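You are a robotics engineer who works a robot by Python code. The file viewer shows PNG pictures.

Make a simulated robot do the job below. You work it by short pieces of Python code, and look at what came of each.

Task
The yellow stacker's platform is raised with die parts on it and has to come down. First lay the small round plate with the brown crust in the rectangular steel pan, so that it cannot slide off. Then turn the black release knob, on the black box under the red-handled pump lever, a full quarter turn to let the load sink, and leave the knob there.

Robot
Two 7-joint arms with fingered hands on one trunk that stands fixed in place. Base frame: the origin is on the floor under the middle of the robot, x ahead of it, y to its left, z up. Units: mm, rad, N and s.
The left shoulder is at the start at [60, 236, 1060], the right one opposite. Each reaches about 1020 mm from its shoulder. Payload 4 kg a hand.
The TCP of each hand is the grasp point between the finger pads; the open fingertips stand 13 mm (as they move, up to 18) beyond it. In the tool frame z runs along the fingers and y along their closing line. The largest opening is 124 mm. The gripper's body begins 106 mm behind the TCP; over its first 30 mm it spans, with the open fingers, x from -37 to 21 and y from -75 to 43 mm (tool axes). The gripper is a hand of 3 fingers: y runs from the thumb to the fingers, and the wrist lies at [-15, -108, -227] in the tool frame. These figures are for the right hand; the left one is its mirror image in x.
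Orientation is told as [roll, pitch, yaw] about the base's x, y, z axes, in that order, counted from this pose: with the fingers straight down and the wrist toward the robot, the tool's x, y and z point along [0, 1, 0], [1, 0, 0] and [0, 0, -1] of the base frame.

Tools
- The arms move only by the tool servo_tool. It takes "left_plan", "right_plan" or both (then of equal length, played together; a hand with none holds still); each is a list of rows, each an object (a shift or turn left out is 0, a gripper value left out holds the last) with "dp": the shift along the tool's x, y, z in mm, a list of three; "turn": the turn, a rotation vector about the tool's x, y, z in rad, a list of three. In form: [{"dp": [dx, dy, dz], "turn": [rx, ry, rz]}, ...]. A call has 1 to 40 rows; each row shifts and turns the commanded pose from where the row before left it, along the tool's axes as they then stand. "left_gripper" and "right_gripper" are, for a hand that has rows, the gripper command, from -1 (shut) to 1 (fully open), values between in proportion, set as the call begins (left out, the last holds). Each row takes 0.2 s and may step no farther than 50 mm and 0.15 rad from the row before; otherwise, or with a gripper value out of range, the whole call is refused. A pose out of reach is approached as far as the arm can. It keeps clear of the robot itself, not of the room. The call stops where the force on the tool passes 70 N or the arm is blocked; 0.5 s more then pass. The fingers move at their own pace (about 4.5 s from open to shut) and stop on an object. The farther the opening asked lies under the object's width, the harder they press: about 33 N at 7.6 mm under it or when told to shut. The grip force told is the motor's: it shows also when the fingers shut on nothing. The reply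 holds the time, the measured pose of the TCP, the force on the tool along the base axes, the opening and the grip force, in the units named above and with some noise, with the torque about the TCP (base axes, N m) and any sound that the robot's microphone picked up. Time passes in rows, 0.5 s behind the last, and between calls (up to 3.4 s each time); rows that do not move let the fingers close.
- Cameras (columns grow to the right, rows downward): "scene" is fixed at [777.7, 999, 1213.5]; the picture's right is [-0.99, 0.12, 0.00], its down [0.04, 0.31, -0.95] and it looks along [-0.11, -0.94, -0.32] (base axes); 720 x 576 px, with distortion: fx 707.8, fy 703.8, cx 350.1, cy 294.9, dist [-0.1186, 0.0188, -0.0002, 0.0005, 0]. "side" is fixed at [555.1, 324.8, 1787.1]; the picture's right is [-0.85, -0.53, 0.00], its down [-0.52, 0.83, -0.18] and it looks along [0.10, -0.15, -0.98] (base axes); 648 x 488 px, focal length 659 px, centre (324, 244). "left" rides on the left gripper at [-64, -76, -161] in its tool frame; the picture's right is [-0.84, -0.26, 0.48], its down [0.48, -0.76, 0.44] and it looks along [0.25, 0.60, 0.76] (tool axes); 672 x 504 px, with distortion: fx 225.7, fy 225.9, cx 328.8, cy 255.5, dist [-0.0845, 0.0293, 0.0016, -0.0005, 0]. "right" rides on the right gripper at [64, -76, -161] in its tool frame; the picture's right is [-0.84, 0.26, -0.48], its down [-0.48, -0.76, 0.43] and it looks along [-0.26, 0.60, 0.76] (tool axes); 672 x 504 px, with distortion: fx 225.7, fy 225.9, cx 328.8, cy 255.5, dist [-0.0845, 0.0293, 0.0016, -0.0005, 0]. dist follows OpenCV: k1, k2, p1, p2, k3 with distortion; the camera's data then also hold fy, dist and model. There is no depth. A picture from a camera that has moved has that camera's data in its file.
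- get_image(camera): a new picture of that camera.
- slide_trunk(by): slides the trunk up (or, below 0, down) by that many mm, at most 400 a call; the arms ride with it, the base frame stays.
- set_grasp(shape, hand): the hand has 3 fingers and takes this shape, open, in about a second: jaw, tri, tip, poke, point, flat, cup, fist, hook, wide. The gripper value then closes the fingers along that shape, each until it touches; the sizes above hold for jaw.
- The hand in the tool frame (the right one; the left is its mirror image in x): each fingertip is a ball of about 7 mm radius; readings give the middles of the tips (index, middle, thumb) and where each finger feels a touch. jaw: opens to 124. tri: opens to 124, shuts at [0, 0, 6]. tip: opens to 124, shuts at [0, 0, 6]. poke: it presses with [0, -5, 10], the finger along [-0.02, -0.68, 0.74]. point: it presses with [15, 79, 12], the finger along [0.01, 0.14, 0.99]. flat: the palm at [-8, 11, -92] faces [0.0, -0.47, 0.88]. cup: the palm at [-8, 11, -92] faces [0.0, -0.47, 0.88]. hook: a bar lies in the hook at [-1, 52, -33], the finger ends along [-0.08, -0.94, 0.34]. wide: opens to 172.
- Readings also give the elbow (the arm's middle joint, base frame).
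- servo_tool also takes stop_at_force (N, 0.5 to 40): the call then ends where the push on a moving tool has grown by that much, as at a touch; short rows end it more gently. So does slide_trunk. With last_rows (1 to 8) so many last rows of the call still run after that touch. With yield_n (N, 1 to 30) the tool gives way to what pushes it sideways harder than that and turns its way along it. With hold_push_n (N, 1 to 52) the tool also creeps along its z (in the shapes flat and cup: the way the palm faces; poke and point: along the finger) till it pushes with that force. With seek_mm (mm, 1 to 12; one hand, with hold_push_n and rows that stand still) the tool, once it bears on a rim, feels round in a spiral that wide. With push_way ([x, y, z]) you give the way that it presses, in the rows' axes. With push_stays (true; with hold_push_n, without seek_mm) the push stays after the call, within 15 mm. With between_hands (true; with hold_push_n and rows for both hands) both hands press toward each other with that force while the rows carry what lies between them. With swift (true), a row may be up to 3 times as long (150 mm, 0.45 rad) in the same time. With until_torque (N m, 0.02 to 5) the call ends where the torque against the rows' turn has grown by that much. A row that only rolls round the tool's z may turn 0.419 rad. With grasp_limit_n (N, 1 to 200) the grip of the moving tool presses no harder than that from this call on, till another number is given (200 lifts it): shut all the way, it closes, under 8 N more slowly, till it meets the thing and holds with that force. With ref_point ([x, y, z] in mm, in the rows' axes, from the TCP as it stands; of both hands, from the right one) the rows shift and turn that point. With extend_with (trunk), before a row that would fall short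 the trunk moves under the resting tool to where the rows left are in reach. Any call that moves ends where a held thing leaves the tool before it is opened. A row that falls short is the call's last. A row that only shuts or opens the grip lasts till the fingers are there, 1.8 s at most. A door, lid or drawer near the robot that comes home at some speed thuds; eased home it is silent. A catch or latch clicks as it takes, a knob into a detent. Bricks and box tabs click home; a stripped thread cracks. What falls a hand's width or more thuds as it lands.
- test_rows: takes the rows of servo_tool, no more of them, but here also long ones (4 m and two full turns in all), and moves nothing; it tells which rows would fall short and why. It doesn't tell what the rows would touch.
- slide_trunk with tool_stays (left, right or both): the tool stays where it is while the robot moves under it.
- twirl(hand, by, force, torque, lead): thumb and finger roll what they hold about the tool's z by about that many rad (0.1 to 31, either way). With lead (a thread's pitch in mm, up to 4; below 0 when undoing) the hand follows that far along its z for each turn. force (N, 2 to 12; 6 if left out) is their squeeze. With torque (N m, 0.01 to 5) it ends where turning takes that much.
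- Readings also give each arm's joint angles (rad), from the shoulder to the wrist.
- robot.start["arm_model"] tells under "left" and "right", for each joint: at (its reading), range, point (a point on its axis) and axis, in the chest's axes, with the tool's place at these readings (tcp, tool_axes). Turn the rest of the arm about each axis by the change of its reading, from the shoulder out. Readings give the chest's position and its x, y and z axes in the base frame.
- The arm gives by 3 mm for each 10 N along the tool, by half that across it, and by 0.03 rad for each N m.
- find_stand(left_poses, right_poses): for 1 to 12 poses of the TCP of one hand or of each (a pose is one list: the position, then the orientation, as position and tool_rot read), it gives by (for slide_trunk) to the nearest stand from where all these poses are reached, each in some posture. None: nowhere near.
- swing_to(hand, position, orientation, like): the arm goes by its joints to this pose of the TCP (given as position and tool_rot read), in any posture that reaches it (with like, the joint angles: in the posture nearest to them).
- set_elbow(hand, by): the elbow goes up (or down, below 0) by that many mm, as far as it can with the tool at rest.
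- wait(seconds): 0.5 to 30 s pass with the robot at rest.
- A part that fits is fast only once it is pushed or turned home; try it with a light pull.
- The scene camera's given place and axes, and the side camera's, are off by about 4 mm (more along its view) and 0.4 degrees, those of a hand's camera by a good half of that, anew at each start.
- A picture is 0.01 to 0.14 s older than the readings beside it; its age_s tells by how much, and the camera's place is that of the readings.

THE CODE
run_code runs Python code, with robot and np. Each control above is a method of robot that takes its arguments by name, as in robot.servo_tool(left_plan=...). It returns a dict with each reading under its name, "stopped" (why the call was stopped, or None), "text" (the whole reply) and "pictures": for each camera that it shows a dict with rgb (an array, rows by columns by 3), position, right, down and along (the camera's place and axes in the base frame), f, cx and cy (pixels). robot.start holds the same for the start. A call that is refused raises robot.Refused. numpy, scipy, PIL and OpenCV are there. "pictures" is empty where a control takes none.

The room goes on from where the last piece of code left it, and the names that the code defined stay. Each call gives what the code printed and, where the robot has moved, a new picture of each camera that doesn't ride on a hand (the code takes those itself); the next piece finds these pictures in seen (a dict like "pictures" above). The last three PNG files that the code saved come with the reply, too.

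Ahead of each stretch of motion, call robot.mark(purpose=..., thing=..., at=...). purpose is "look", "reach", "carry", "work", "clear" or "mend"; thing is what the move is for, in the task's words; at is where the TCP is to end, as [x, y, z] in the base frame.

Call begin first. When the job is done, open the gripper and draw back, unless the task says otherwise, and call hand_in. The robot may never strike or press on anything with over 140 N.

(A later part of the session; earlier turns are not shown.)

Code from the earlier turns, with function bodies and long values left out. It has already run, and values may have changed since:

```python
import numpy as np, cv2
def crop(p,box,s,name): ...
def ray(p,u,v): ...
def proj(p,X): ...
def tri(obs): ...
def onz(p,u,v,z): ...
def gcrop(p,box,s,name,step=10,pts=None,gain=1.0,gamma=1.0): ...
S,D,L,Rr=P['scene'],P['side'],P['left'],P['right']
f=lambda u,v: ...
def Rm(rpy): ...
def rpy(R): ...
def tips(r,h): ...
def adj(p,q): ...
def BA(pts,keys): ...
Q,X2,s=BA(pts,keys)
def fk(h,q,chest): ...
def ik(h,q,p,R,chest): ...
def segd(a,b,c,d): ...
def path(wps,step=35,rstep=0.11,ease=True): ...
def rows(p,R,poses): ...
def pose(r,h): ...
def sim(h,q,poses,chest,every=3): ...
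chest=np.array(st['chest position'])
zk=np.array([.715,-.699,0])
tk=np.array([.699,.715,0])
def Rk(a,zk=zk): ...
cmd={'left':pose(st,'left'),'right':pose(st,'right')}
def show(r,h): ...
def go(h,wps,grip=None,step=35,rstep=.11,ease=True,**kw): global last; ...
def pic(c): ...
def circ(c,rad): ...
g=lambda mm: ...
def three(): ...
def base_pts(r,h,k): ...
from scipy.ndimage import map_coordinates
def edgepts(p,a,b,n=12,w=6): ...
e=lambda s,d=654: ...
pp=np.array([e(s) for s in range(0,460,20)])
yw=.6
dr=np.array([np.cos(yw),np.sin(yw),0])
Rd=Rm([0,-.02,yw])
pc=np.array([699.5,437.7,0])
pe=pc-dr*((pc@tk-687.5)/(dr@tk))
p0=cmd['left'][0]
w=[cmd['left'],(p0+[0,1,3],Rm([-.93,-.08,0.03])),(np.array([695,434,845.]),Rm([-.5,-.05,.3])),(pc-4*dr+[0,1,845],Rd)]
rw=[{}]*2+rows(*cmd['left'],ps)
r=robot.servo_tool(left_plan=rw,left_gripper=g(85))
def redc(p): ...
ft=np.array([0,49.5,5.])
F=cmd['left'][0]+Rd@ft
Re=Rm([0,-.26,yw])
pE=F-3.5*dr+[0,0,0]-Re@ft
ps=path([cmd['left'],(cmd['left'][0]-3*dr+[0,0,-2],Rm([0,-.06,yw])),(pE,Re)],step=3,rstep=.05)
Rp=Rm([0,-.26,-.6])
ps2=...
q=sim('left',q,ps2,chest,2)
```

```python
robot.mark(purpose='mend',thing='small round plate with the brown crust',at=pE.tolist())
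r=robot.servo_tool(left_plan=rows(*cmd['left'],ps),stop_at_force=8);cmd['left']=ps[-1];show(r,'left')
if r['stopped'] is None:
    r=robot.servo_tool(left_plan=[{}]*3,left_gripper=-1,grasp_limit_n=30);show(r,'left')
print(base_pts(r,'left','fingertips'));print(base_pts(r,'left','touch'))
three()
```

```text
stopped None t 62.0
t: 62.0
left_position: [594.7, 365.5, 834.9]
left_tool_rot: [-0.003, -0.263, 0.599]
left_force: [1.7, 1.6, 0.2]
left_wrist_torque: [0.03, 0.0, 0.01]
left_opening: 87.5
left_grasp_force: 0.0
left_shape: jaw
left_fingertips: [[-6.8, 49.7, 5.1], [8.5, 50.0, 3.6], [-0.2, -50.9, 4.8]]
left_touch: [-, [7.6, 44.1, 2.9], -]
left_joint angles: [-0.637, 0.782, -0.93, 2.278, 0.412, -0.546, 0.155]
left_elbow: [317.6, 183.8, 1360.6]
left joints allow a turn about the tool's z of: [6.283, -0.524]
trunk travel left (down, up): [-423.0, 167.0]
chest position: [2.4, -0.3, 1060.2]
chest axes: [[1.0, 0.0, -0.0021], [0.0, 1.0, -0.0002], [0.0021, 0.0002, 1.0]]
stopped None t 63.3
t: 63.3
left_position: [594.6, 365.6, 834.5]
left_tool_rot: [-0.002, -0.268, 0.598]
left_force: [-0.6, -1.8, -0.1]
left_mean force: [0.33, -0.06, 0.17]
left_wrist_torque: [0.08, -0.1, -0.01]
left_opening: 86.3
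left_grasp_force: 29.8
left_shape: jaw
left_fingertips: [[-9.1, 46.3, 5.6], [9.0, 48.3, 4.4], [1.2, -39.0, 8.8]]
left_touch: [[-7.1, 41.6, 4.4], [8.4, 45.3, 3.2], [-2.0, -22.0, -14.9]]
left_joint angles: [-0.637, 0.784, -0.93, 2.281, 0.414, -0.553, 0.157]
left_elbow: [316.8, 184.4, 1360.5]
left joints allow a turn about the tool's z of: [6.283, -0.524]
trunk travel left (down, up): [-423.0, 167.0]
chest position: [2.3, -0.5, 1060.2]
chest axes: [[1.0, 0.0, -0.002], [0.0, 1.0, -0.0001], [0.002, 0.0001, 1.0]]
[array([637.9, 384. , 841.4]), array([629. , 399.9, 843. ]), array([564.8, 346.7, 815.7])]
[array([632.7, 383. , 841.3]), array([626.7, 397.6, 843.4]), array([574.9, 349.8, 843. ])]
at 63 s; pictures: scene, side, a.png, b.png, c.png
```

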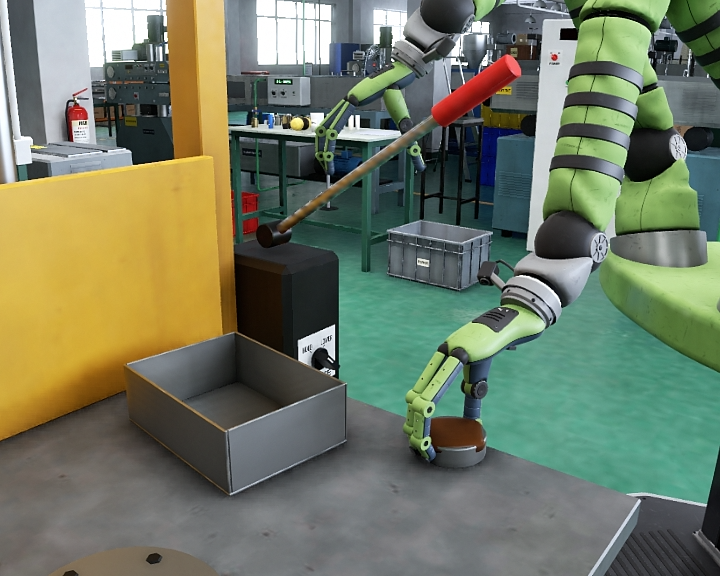

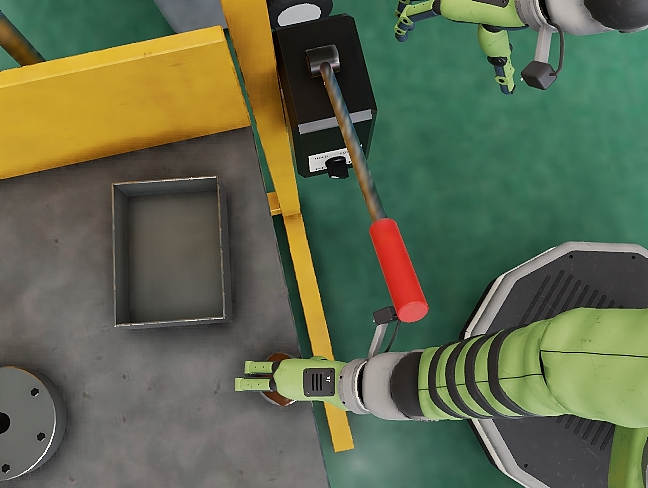

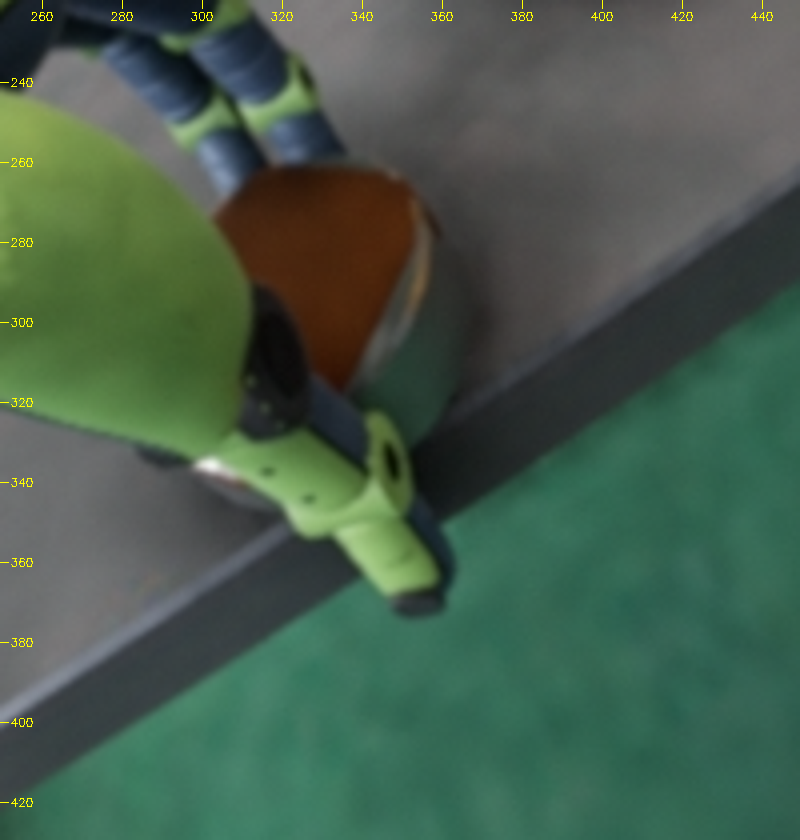

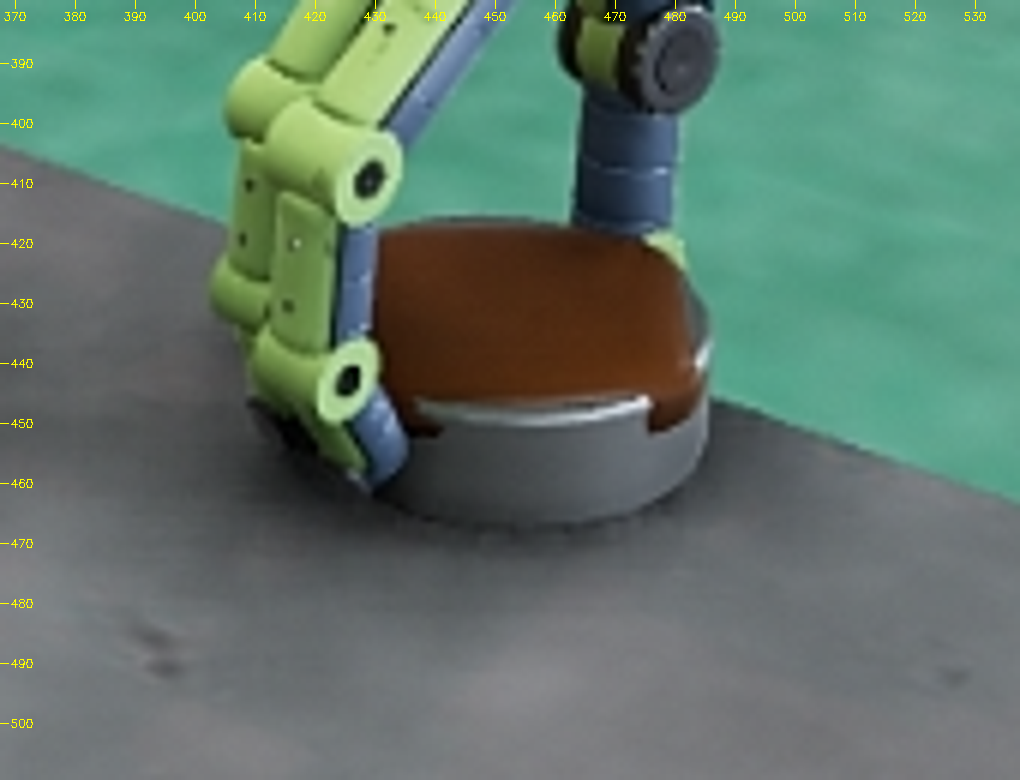

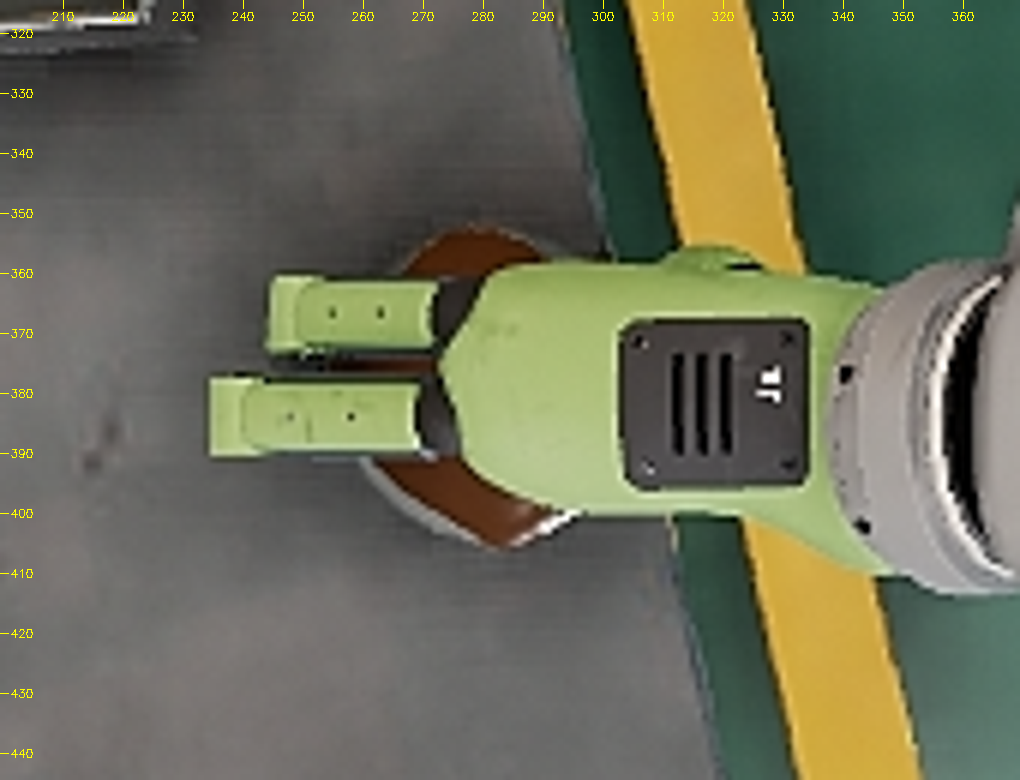

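```python
robot.mark(purpose='carry',thing='small round plate with the brown crust',at=[815,310,850])
p0=cmd['left'][0]
ps=[(p0+[0,0,d],Re) for d in (2,5,9,12)]
r=robot.servo_tool(left_plan=rows(*cmd['left'],ps));cmd['left']=ps[-1];show(r,'left')
print(base_pts(r,'left','touch'))
three()
```

```text
stopped None t 65.3
t: 65.3
left_position: [594.3, 365.1, 846.3]
left_tool_rot: [-0.001, -0.261, 0.599]
left_force: [0.5, -0.6, -5.5]
left_wrist_torque: [-0.03, 0.0, 0.04]
left_opening: 85.4
left_grasp_force: 30.6
left_shape: jaw
left_fingertips: [[-8.9, 44.3, 4.7], [8.8, 48.6, 6.0], [-0.7, -39.3, 9.1]]
left_touch: [[-7.7, 41.4, 4.4], [8.5, 43.5, 4.2], [-1.7, -22.5, -14.8]]
left_joint angles: [-0.667, 0.757, -0.958, 2.283, 0.421, -0.52, 0.134]
left_elbow: [306.6, 184.4, 1369.7]
left joints allow a turn about the tool's z of: [6.283, -0.524]
trunk travel left (down, up): [-423.0, 167.0]
chest position: [2.6, -0.2, 1060.1]
chest axes: [[1.0, 0.0, -0.0023], [0.0, 1.0, -0.0003], [0.0023, 0.0003, 1.0]]
[array([632.6, 381.9, 852.7]), array([625.1, 396.4, 853.5]), array([574.1, 349.3, 854.8])]
at 65 s; pictures: scene, side, a.png, b.png, c.png
```

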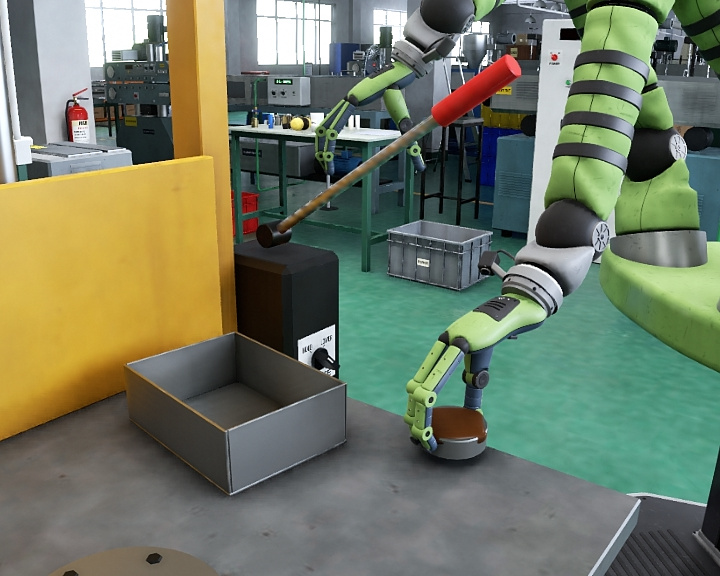

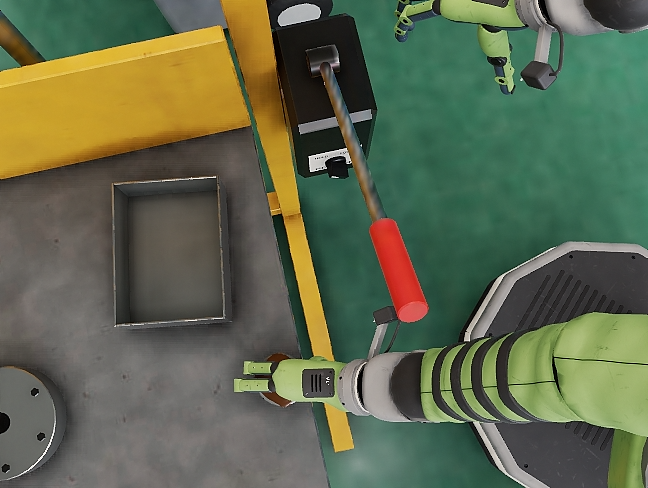

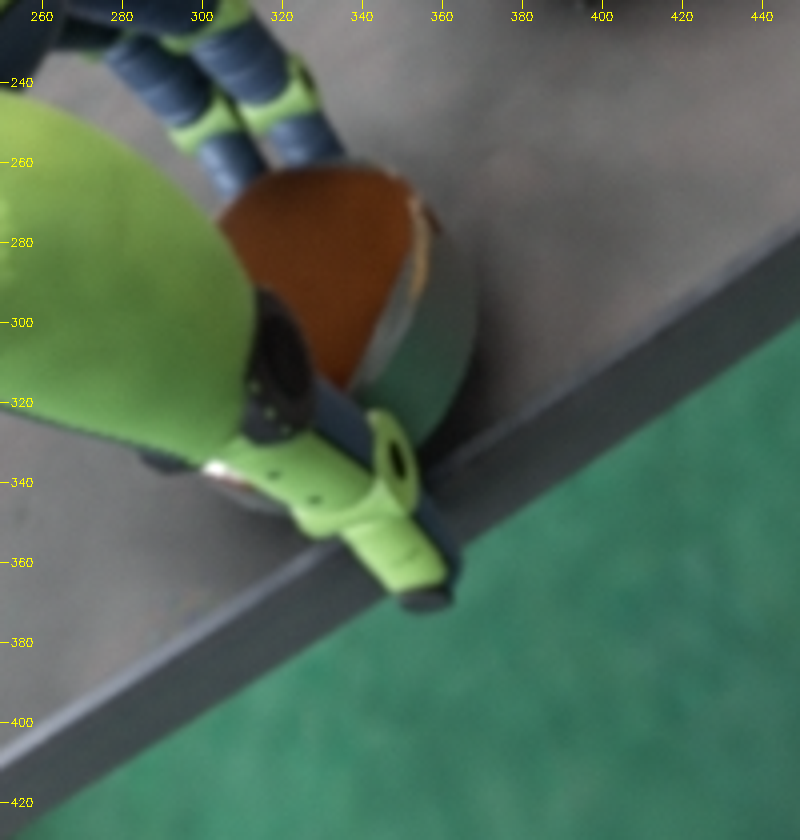

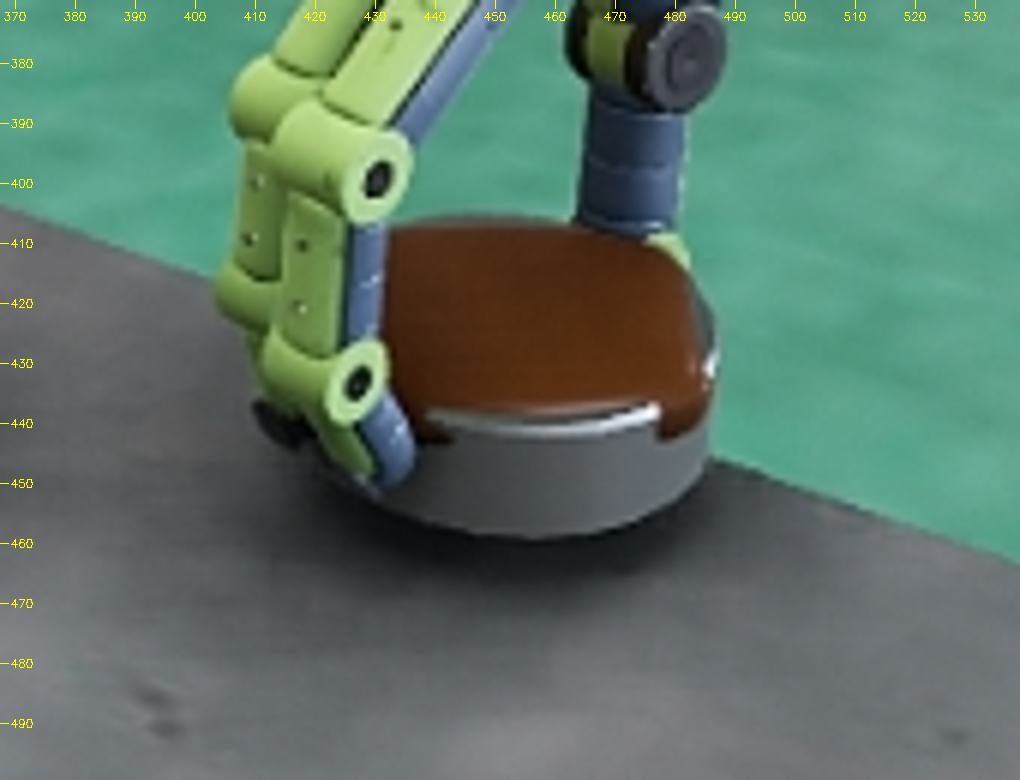

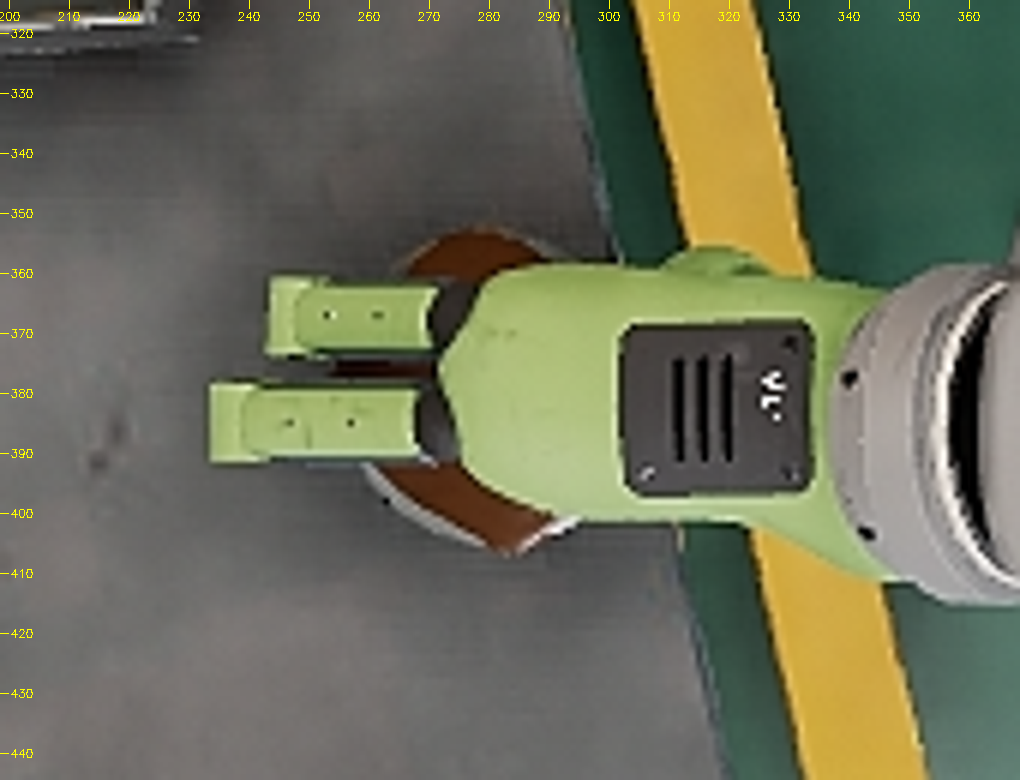

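```python
pcen=np.mean([X2[k] for k in('panA','panB','panC','panD')],0);print(pcen)
p0=cmd['left'][0]
yp=-.7;dp_=np.array([np.cos(yp),np.sin(yp),0])
Rp=Rm([0,0,yp]);pP=np.r_[pcen[:2],0]-18*dp_
for nm,w in {
 'A':[(p0+[0,0,20],Rm([0,-.2,.58])),([625,392,895],Rm([0,-.06,.4])),([690,400,932],Rm([0,0,-.2])),(pP+[0,0,932],Rp),(pP+[0,0,850],Rp)],
 'B':[(p0+[0,0,20],Rm([0,-.18,.6])),([620,385,895],Rm([0,-.02,.45])),([665,385,932],Rm([0,0,-.1])),(pP+[0,0,932],Rp),(pP+[0,0,850],Rp)],
}.items():
    print(nm);ps2=path([cmd['left']]+w,step=20,rstep=.08);sim('left',r['left_joint angles'],ps2,chest,2)
```

```text
[824.661 309.271 898.348]
A
0 [594. 366. 856.] [-0.67  0.73 -0.98  2.26  0.41 -0.45  0.11] 0.0 elb [ 300.  190. 1376.] wr [ 455.  292. 1052.] lev: fore 108 up 275 hand 174 cam 175
2 [597. 370. 874.] [-0.67  0.66 -1.    2.22  0.35 -0.32  0.05] 0.0 elb [ 283.  211. 1391.] wr [ 466.  309. 1080.] lev: fore 104 up 293 hand 154 cam 159
4 [616. 387. 890.] [-0.56  0.58 -0.94  2.1   0.22 -0.16 -0.  ] 0.0 elb [ 278.  251. 1395.] wr [ 494.  345. 1105.] lev: fore 106 up 297 hand 148 cam 155
6 [634. 394. 902.] [-0.41  0.51 -0.79  2.01  0.1  -0.05 -0.07] 0.0 elb [ 272.  291. 1394.] wr [ 516.  370. 1123.] lev: fore 120 up 304 hand 154 cam 154
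8 [649. 397. 915.] [-0.2   0.45 -0.55  1.93 -0.01  0.04 -0.16] 0.0 elb [ 263.  334. 1390.] wr [ 532.  391. 1137.] lev: fore 141 up 317 hand 165 cam 155
10 [665. 399. 926.] [ 0.07  0.43 -0.25  1.83 -0.06  0.16 -0.31] 0.0 elb [ 258.  376. 1377.] wr [ 552.  412. 1150.] lev: fore 164 up 328 hand 182 cam 160
12 [684. 400. 932.] [ 0.29  0.46  0.01  1.71 -0.05  0.29 -0.51] 0.0 elb [ 264.  408. 1357.] wr [ 579.  431. 1158.] lev: fore 185 up 328 hand 205 cam 171
14 [715. 391. 932.] [ 0.37  0.55  0.14  1.57 -0.04  0.41 -0.66] 0.0 elb [ 286.  422. 1331.] wr [ 617.  438. 1159.] lev: fore 194 up 310 hand 225 cam 182
16 [761. 360. 932.] [ 0.35  0.68  0.2   1.37 -0.06  0.54 -0.75] 0.0 elb [ 324.  417. 1299.] wr [ 670.  421. 1159.] lev: fore 184 up 270 hand 241 cam 186
18 [798. 331. 932.] [ 0.33  0.8   0.25  1.17 -0.07  0.68 -0.83] 0.0 elb [ 358.  405. 1264.] wr [ 717.  404. 1159.] lev: fore 173 up 230 hand 257 cam 192
20 [811. 321. 932.] [ 0.33  0.87  0.3   1.05 -0.08  0.79 -0.93] 0.0 elb [ 374.  402. 1242.] wr [ 738.  402. 1159.] lev: fore 171 up 212 hand 270 cam 200
22 [811. 321. 913.] [ 0.34  0.89  0.3   1.06 -0.08  0.76 -0.94] 0.0 elb [ 377.  404. 1235.] wr [ 738.  402. 1139.] lev: fore 172 up 211 hand 271 cam 204
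24 [811. 321. 880.] [ 0.36  0.93  0.3   1.08 -0.08  0.71 -0.97] 0.0 elb [ 383.  408. 1220.] wr [ 738.  402. 1106.] lev: fore 176 up 209 hand 276 cam 215
26 [811. 321. 850.] [ 0.37  0.96  0.31  1.09 -0.08  0.67 -0.99] 0.0 elb [ 388.  411. 1206.] wr [ 738.  402. 1077.] lev: fore 181 up 208 hand 283 cam 227
B
0 [594. 366. 856.] [-0.68  0.74 -0.98  2.25  0.42 -0.43  0.1 ] 0.0 elb [ 300.  188. 1376.] wr [ 458.  292. 1054.] lev: fore 106 up 275 hand 172 cam 174
2 [597. 369. 875.] [-0.69  0.67 -1.02  2.2   0.39 -0.27  0.04] 0.0 elb [ 284.  203. 1389.] wr [ 472.  308. 1084.] lev: fore 98 up 292 hand 148 cam 155
4 [614. 383. 890.] [-0.6   0.61 -0.98  2.08  0.29 -0.09 -0.01] 0.0 elb [ 280.  237. 1394.] wr [ 501.  340. 1111.] lev: fore 96 up 295 hand 140 cam 149
6 [628. 385. 903.] [-0.49  0.54 -0.87  2.01  0.2   0.   -0.09] 0.0 elb [ 274.  271. 1396.] wr [ 518.  359. 1128.] lev: fore 107 up 302 hand 142 cam 145
8 [639. 385. 917.] [-0.33  0.47 -0.69  1.96  0.11  0.06 -0.2 ] 0.0 elb [ 262.  311. 1397.] wr [ 528.  376. 1142.] lev: fore 125 up 316 hand 149 cam 142
10 [650. 385. 928.] [-0.1   0.42 -0.43  1.89  0.05  0.14 -0.34] 0.0 elb [ 254.  351. 1390.] wr [ 541.  394. 1154.] lev: fore 146 up 328 hand 162 cam 143
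12 [667. 385. 932.] [ 0.13  0.43 -0.16  1.8   0.06  0.24 -0.54] 0.0 elb [ 258.  384. 1374.] wr [ 562.  412. 1159.] lev: fore 165 up 329 hand 182 cam 152
14 [706. 372. 932.] [ 0.24  0.52 -0.    1.64  0.07  0.36 -0.69] 0.0 elb [ 284.  399. 1348.] wr [ 606.  416. 1159.] lev: fore 171 up 306 hand 201 cam 162
16 [757. 348. 932.] [ 0.26  0.65  0.08  1.41  0.06  0.5  -0.79] 0.0 elb [ 325.  398. 1312.] wr [ 665.  407. 1159.] lev: fore 168 up 263 hand 227 cam 173
18 [797. 328. 932.] [ 0.26  0.79  0.14  1.18  0.05  0.66 -0.89] 0.0 elb [ 360.  391. 1273.] wr [ 715.  399. 1159.] lev: fore 163 up 221 hand 252 cam 188
20 [811. 321. 932.] [ 0.27  0.86  0.19  1.05  0.04  0.79 -0.99] 0.0 elb [ 376.  390. 1249.] wr [ 738.  402. 1159.] lev: fore 164 up 204 hand 270 cam 200
22 [811. 321. 912.] [ 0.29  0.88  0.19  1.06  0.04  0.75 -1.01] 0.0 elb [ 379.  393. 1242.] wr [ 738.  402. 1139.] lev: fore 164 up 202 hand 271 cam 204
24 [811. 321. 879.] [ 0.31  0.92  0.2   1.08  0.05  0.71 -1.03] 0.0 elb [ 385.  397. 1227.] wr [ 738.  402. 1106.] lev: fore 167 up 200 hand 276 cam 215
26 [811. 321. 850.] [ 0.32  0.95  0.21  1.09  0.05  0.67 -1.06] 0.0 elb [ 391.  400. 1213.] wr [ 738.  402. 1077.] lev: fore 171 up 198 hand 283 cam 227
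at 65 s; pictures: none, as the robot has not moved
```

```python
robot.mark(purpose='carry',thing='small round plate with the brown crust',at=(pP+[0,0,849]).tolist())
r=go('left',[(p0+[0,0,20],Rm([0,-.21,.58])),([625,392,895],Rm([0,-.08,.4])),([690,400,935],Rm([0,0,-.2])),(pP+[-3,3,930],Rp),(pP+[0,0,864],Rp)],step=20,rstep=.08)
print(base_pts(r,'left','touch'))
three()
```

```text
stopped None t 71.3
t: 71.3
left_position: [810.8, 320.8, 867.5]
left_tool_rot: [-0.001, -0.003, -0.702]
left_force: [0.0, 0.3, -5.7]
left_wrist_torque: [0.04, 0.06, -0.03]
left_opening: 75.8
left_grasp_force: 30.0
left_shape: jaw
left_fingertips: [[-7.8, 45.5, 6.1], [8.8, 48.6, 6.0], [-0.2, -42.8, 7.1]]
left_touch: [[-6.5, 42.5, 5.4], [8.4, 43.6, 4.5], [-2.5, -21.8, -15.5]]
left_joint angles: [0.358, 0.925, 0.295, 1.107, -0.058, 0.675, -0.986]
left_elbow: [387.6, 410.5, 1216.2]
left joints allow a turn about the tool's z of: [0.698, -2.618]
trunk travel left (down, up): [-423.0, 167.0]
chest position: [3.1, 1.2, 1060.0]
chest axes: [[1.0, 0.0, -0.0029], [0.0, 1.0, -0.0008], [0.0029, 0.0008, 1.0]]
[array([839.1, 288.4, 862.2]), array([849.5, 299. , 863.1]), array([792.5, 333. , 882.9])]
at 71 s; pictures: scene, side, a.png, b.png, c.png
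```

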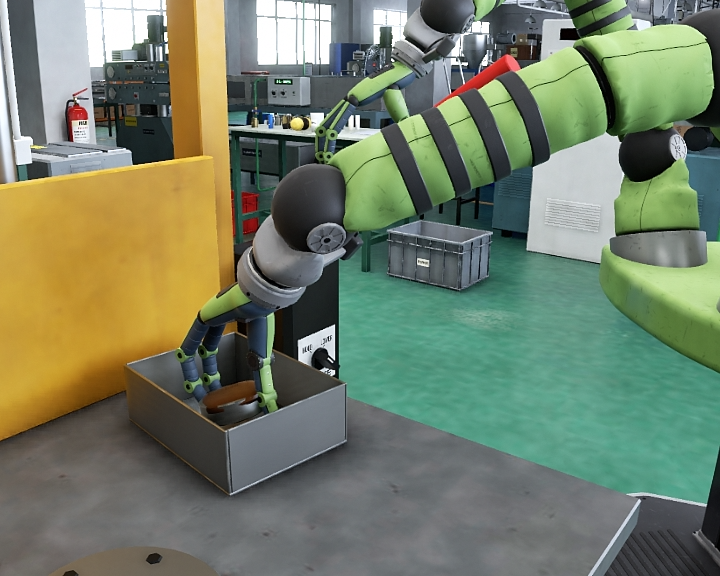

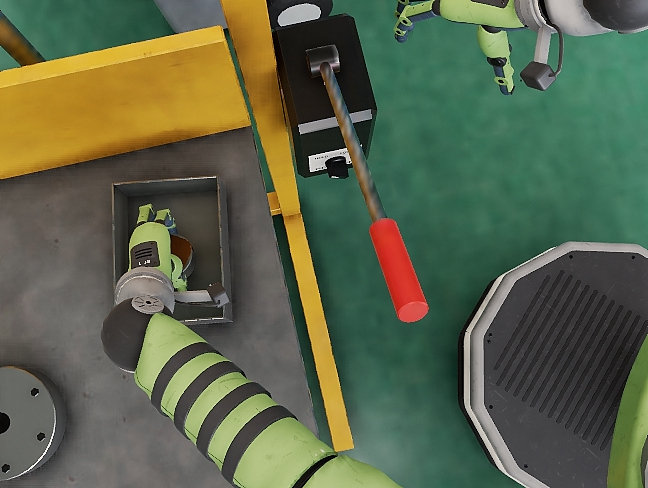

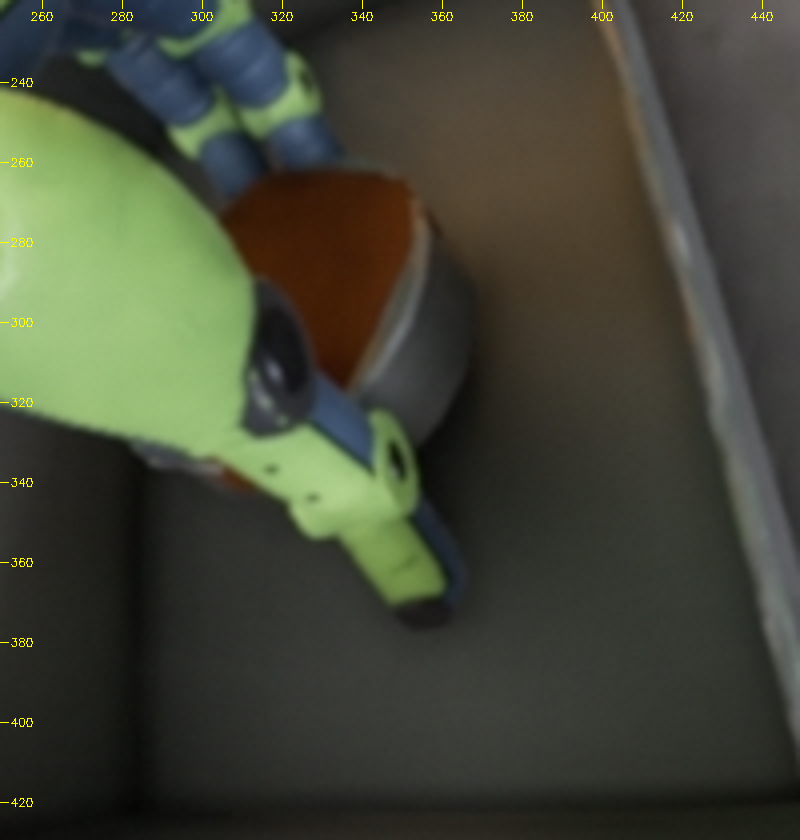

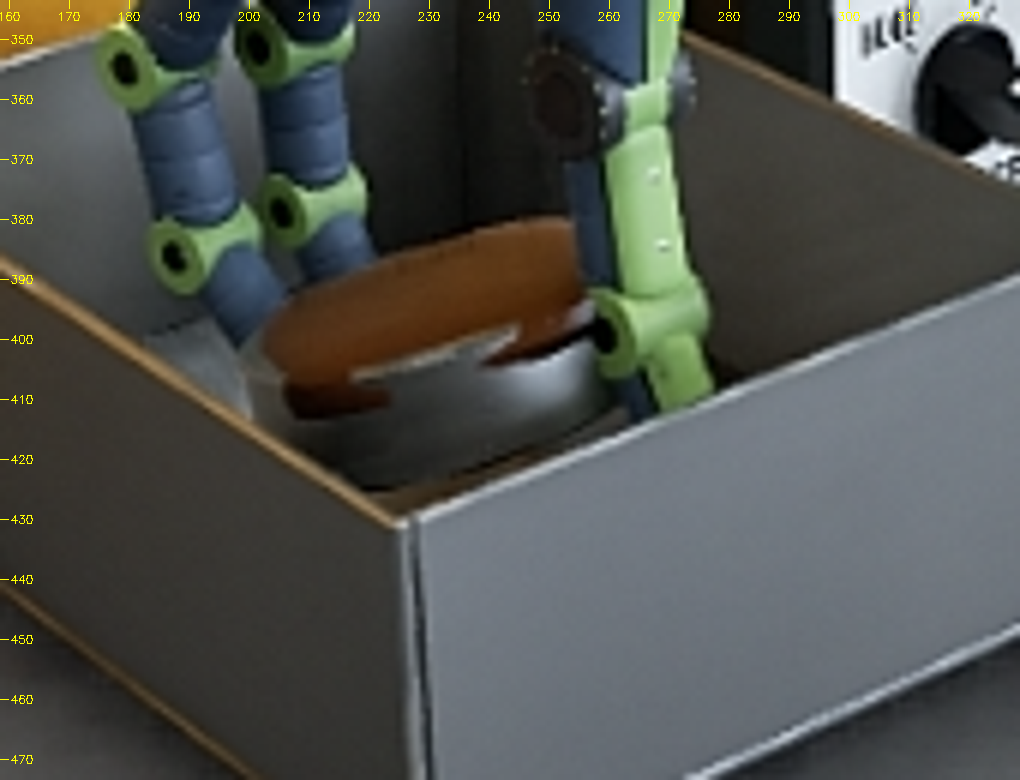

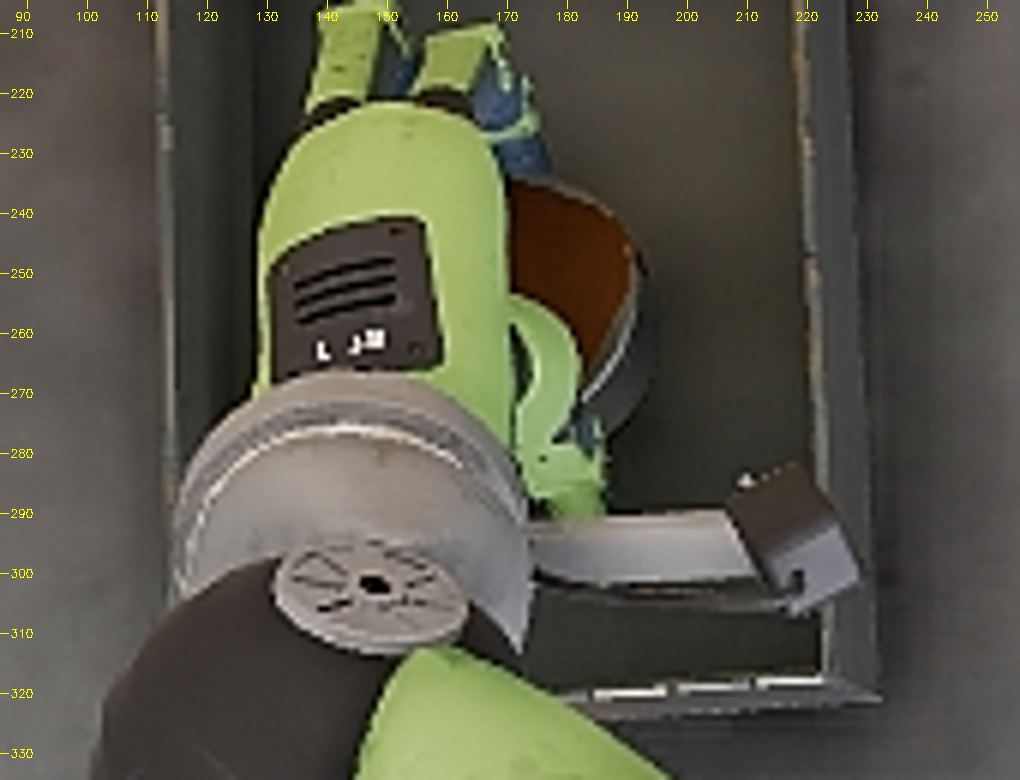

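```python
robot.mark(purpose='carry',thing='small round plate with the brown crust',at=(pP+[0,0,847]).tolist())
r=go('left',[(pP+[0,0,843],Rp)],step=3,stop_at_force=5,ease=False)
print(base_pts(r,'left','touch'))
if r['left_force'][2]>-3:
    robot.mark(purpose='clear',thing='small round plate with the brown crust',at=r['left_position'])
    r=robot.servo_tool(left_plan=[{}],left_gripper=g(98));show(r,'left')
three()
```

```text
stopped stopped in row 7 (left hand): the force on the tool changed by as much as was asked; the commanded pose now lies on the row's line, as far along as the tool got t 73.5
t: 73.5
left_position: [811.4, 320.1, 850.6]
left_tool_rot: [0.001, -0.008, -0.7]
left_force: [-0.5, 0.8, -2.9]
left_wrist_torque: [-0.05, -0.03, 0.01]
left_opening: 75.8
left_grasp_force: 29.7
left_shape: jaw
left_fingertips: [[-7.8, 45.5, 6.1], [8.8, 48.6, 6.0], [-0.2, -42.8, 7.1]]
left_touch: [[-6.9, 42.2, 5.0], [9.0, 43.8, 5.3], [-2.0, -21.7, -15.5]]
left_joint angles: [0.37, 0.946, 0.3, 1.112, -0.056, 0.651, -1.002]
left_elbow: [383.9, 412.9, 1212.5]
left joints allow a turn about the tool's z of: [0.698, -2.618]
trunk travel left (down, up): [-423.0, 167.0]
chest position: [3.0, 1.1, 1060.0]
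chest axes: [[1.0, 0.0, -0.0027], [0.0, 1.0, -0.0008], [0.0027, 0.0008, 1.0]]
stopped in row 7 (left hand): the force on the tool changed by as much as was asked; the commanded pose now lies on the row's line, as far along as the tool got
[array([839.3, 287.6, 845.9]), array([850.7, 298.7, 845.7]), array([793.4, 332.6, 865.9])]
stopped None t 75.0
t: 75.0
left_position: [811.5, 320.3, 850.2]
left_tool_rot: [0.002, -0.005, -0.699]
left_force: [-0.4, 0.4, 0.6]
left_mean force: [-0.11, 0.22, -0.67]
left_wrist_torque: [0.0, 0.01, -0.05]
left_opening: 96.7
left_grasp_force: 0.0
left_shape: jaw
left_fingertips: [[-7.7, 56.1, 5.7], [9.0, 56.5, 5.5], [0.6, -54.6, 5.0]]
left_joint angles: [0.368, 0.948, 0.297, 1.108, -0.058, 0.651, -1.0]
left_elbow: [387.2, 412.0, 1210.6]
left joints allow a turn about the tool's z of: [0.698, -2.618]
trunk travel left (down, up): [-423.0, 167.0]
chest position: [2.8, 1.0, 1060.1]
chest axes: [[1.0, 0.0, -0.0025], [0.0, 1.0, -0.0007], [0.0025, 0.0007, 1.0]]
at 75 s; pictures: scene, side, a.png, b.png, c.png
```

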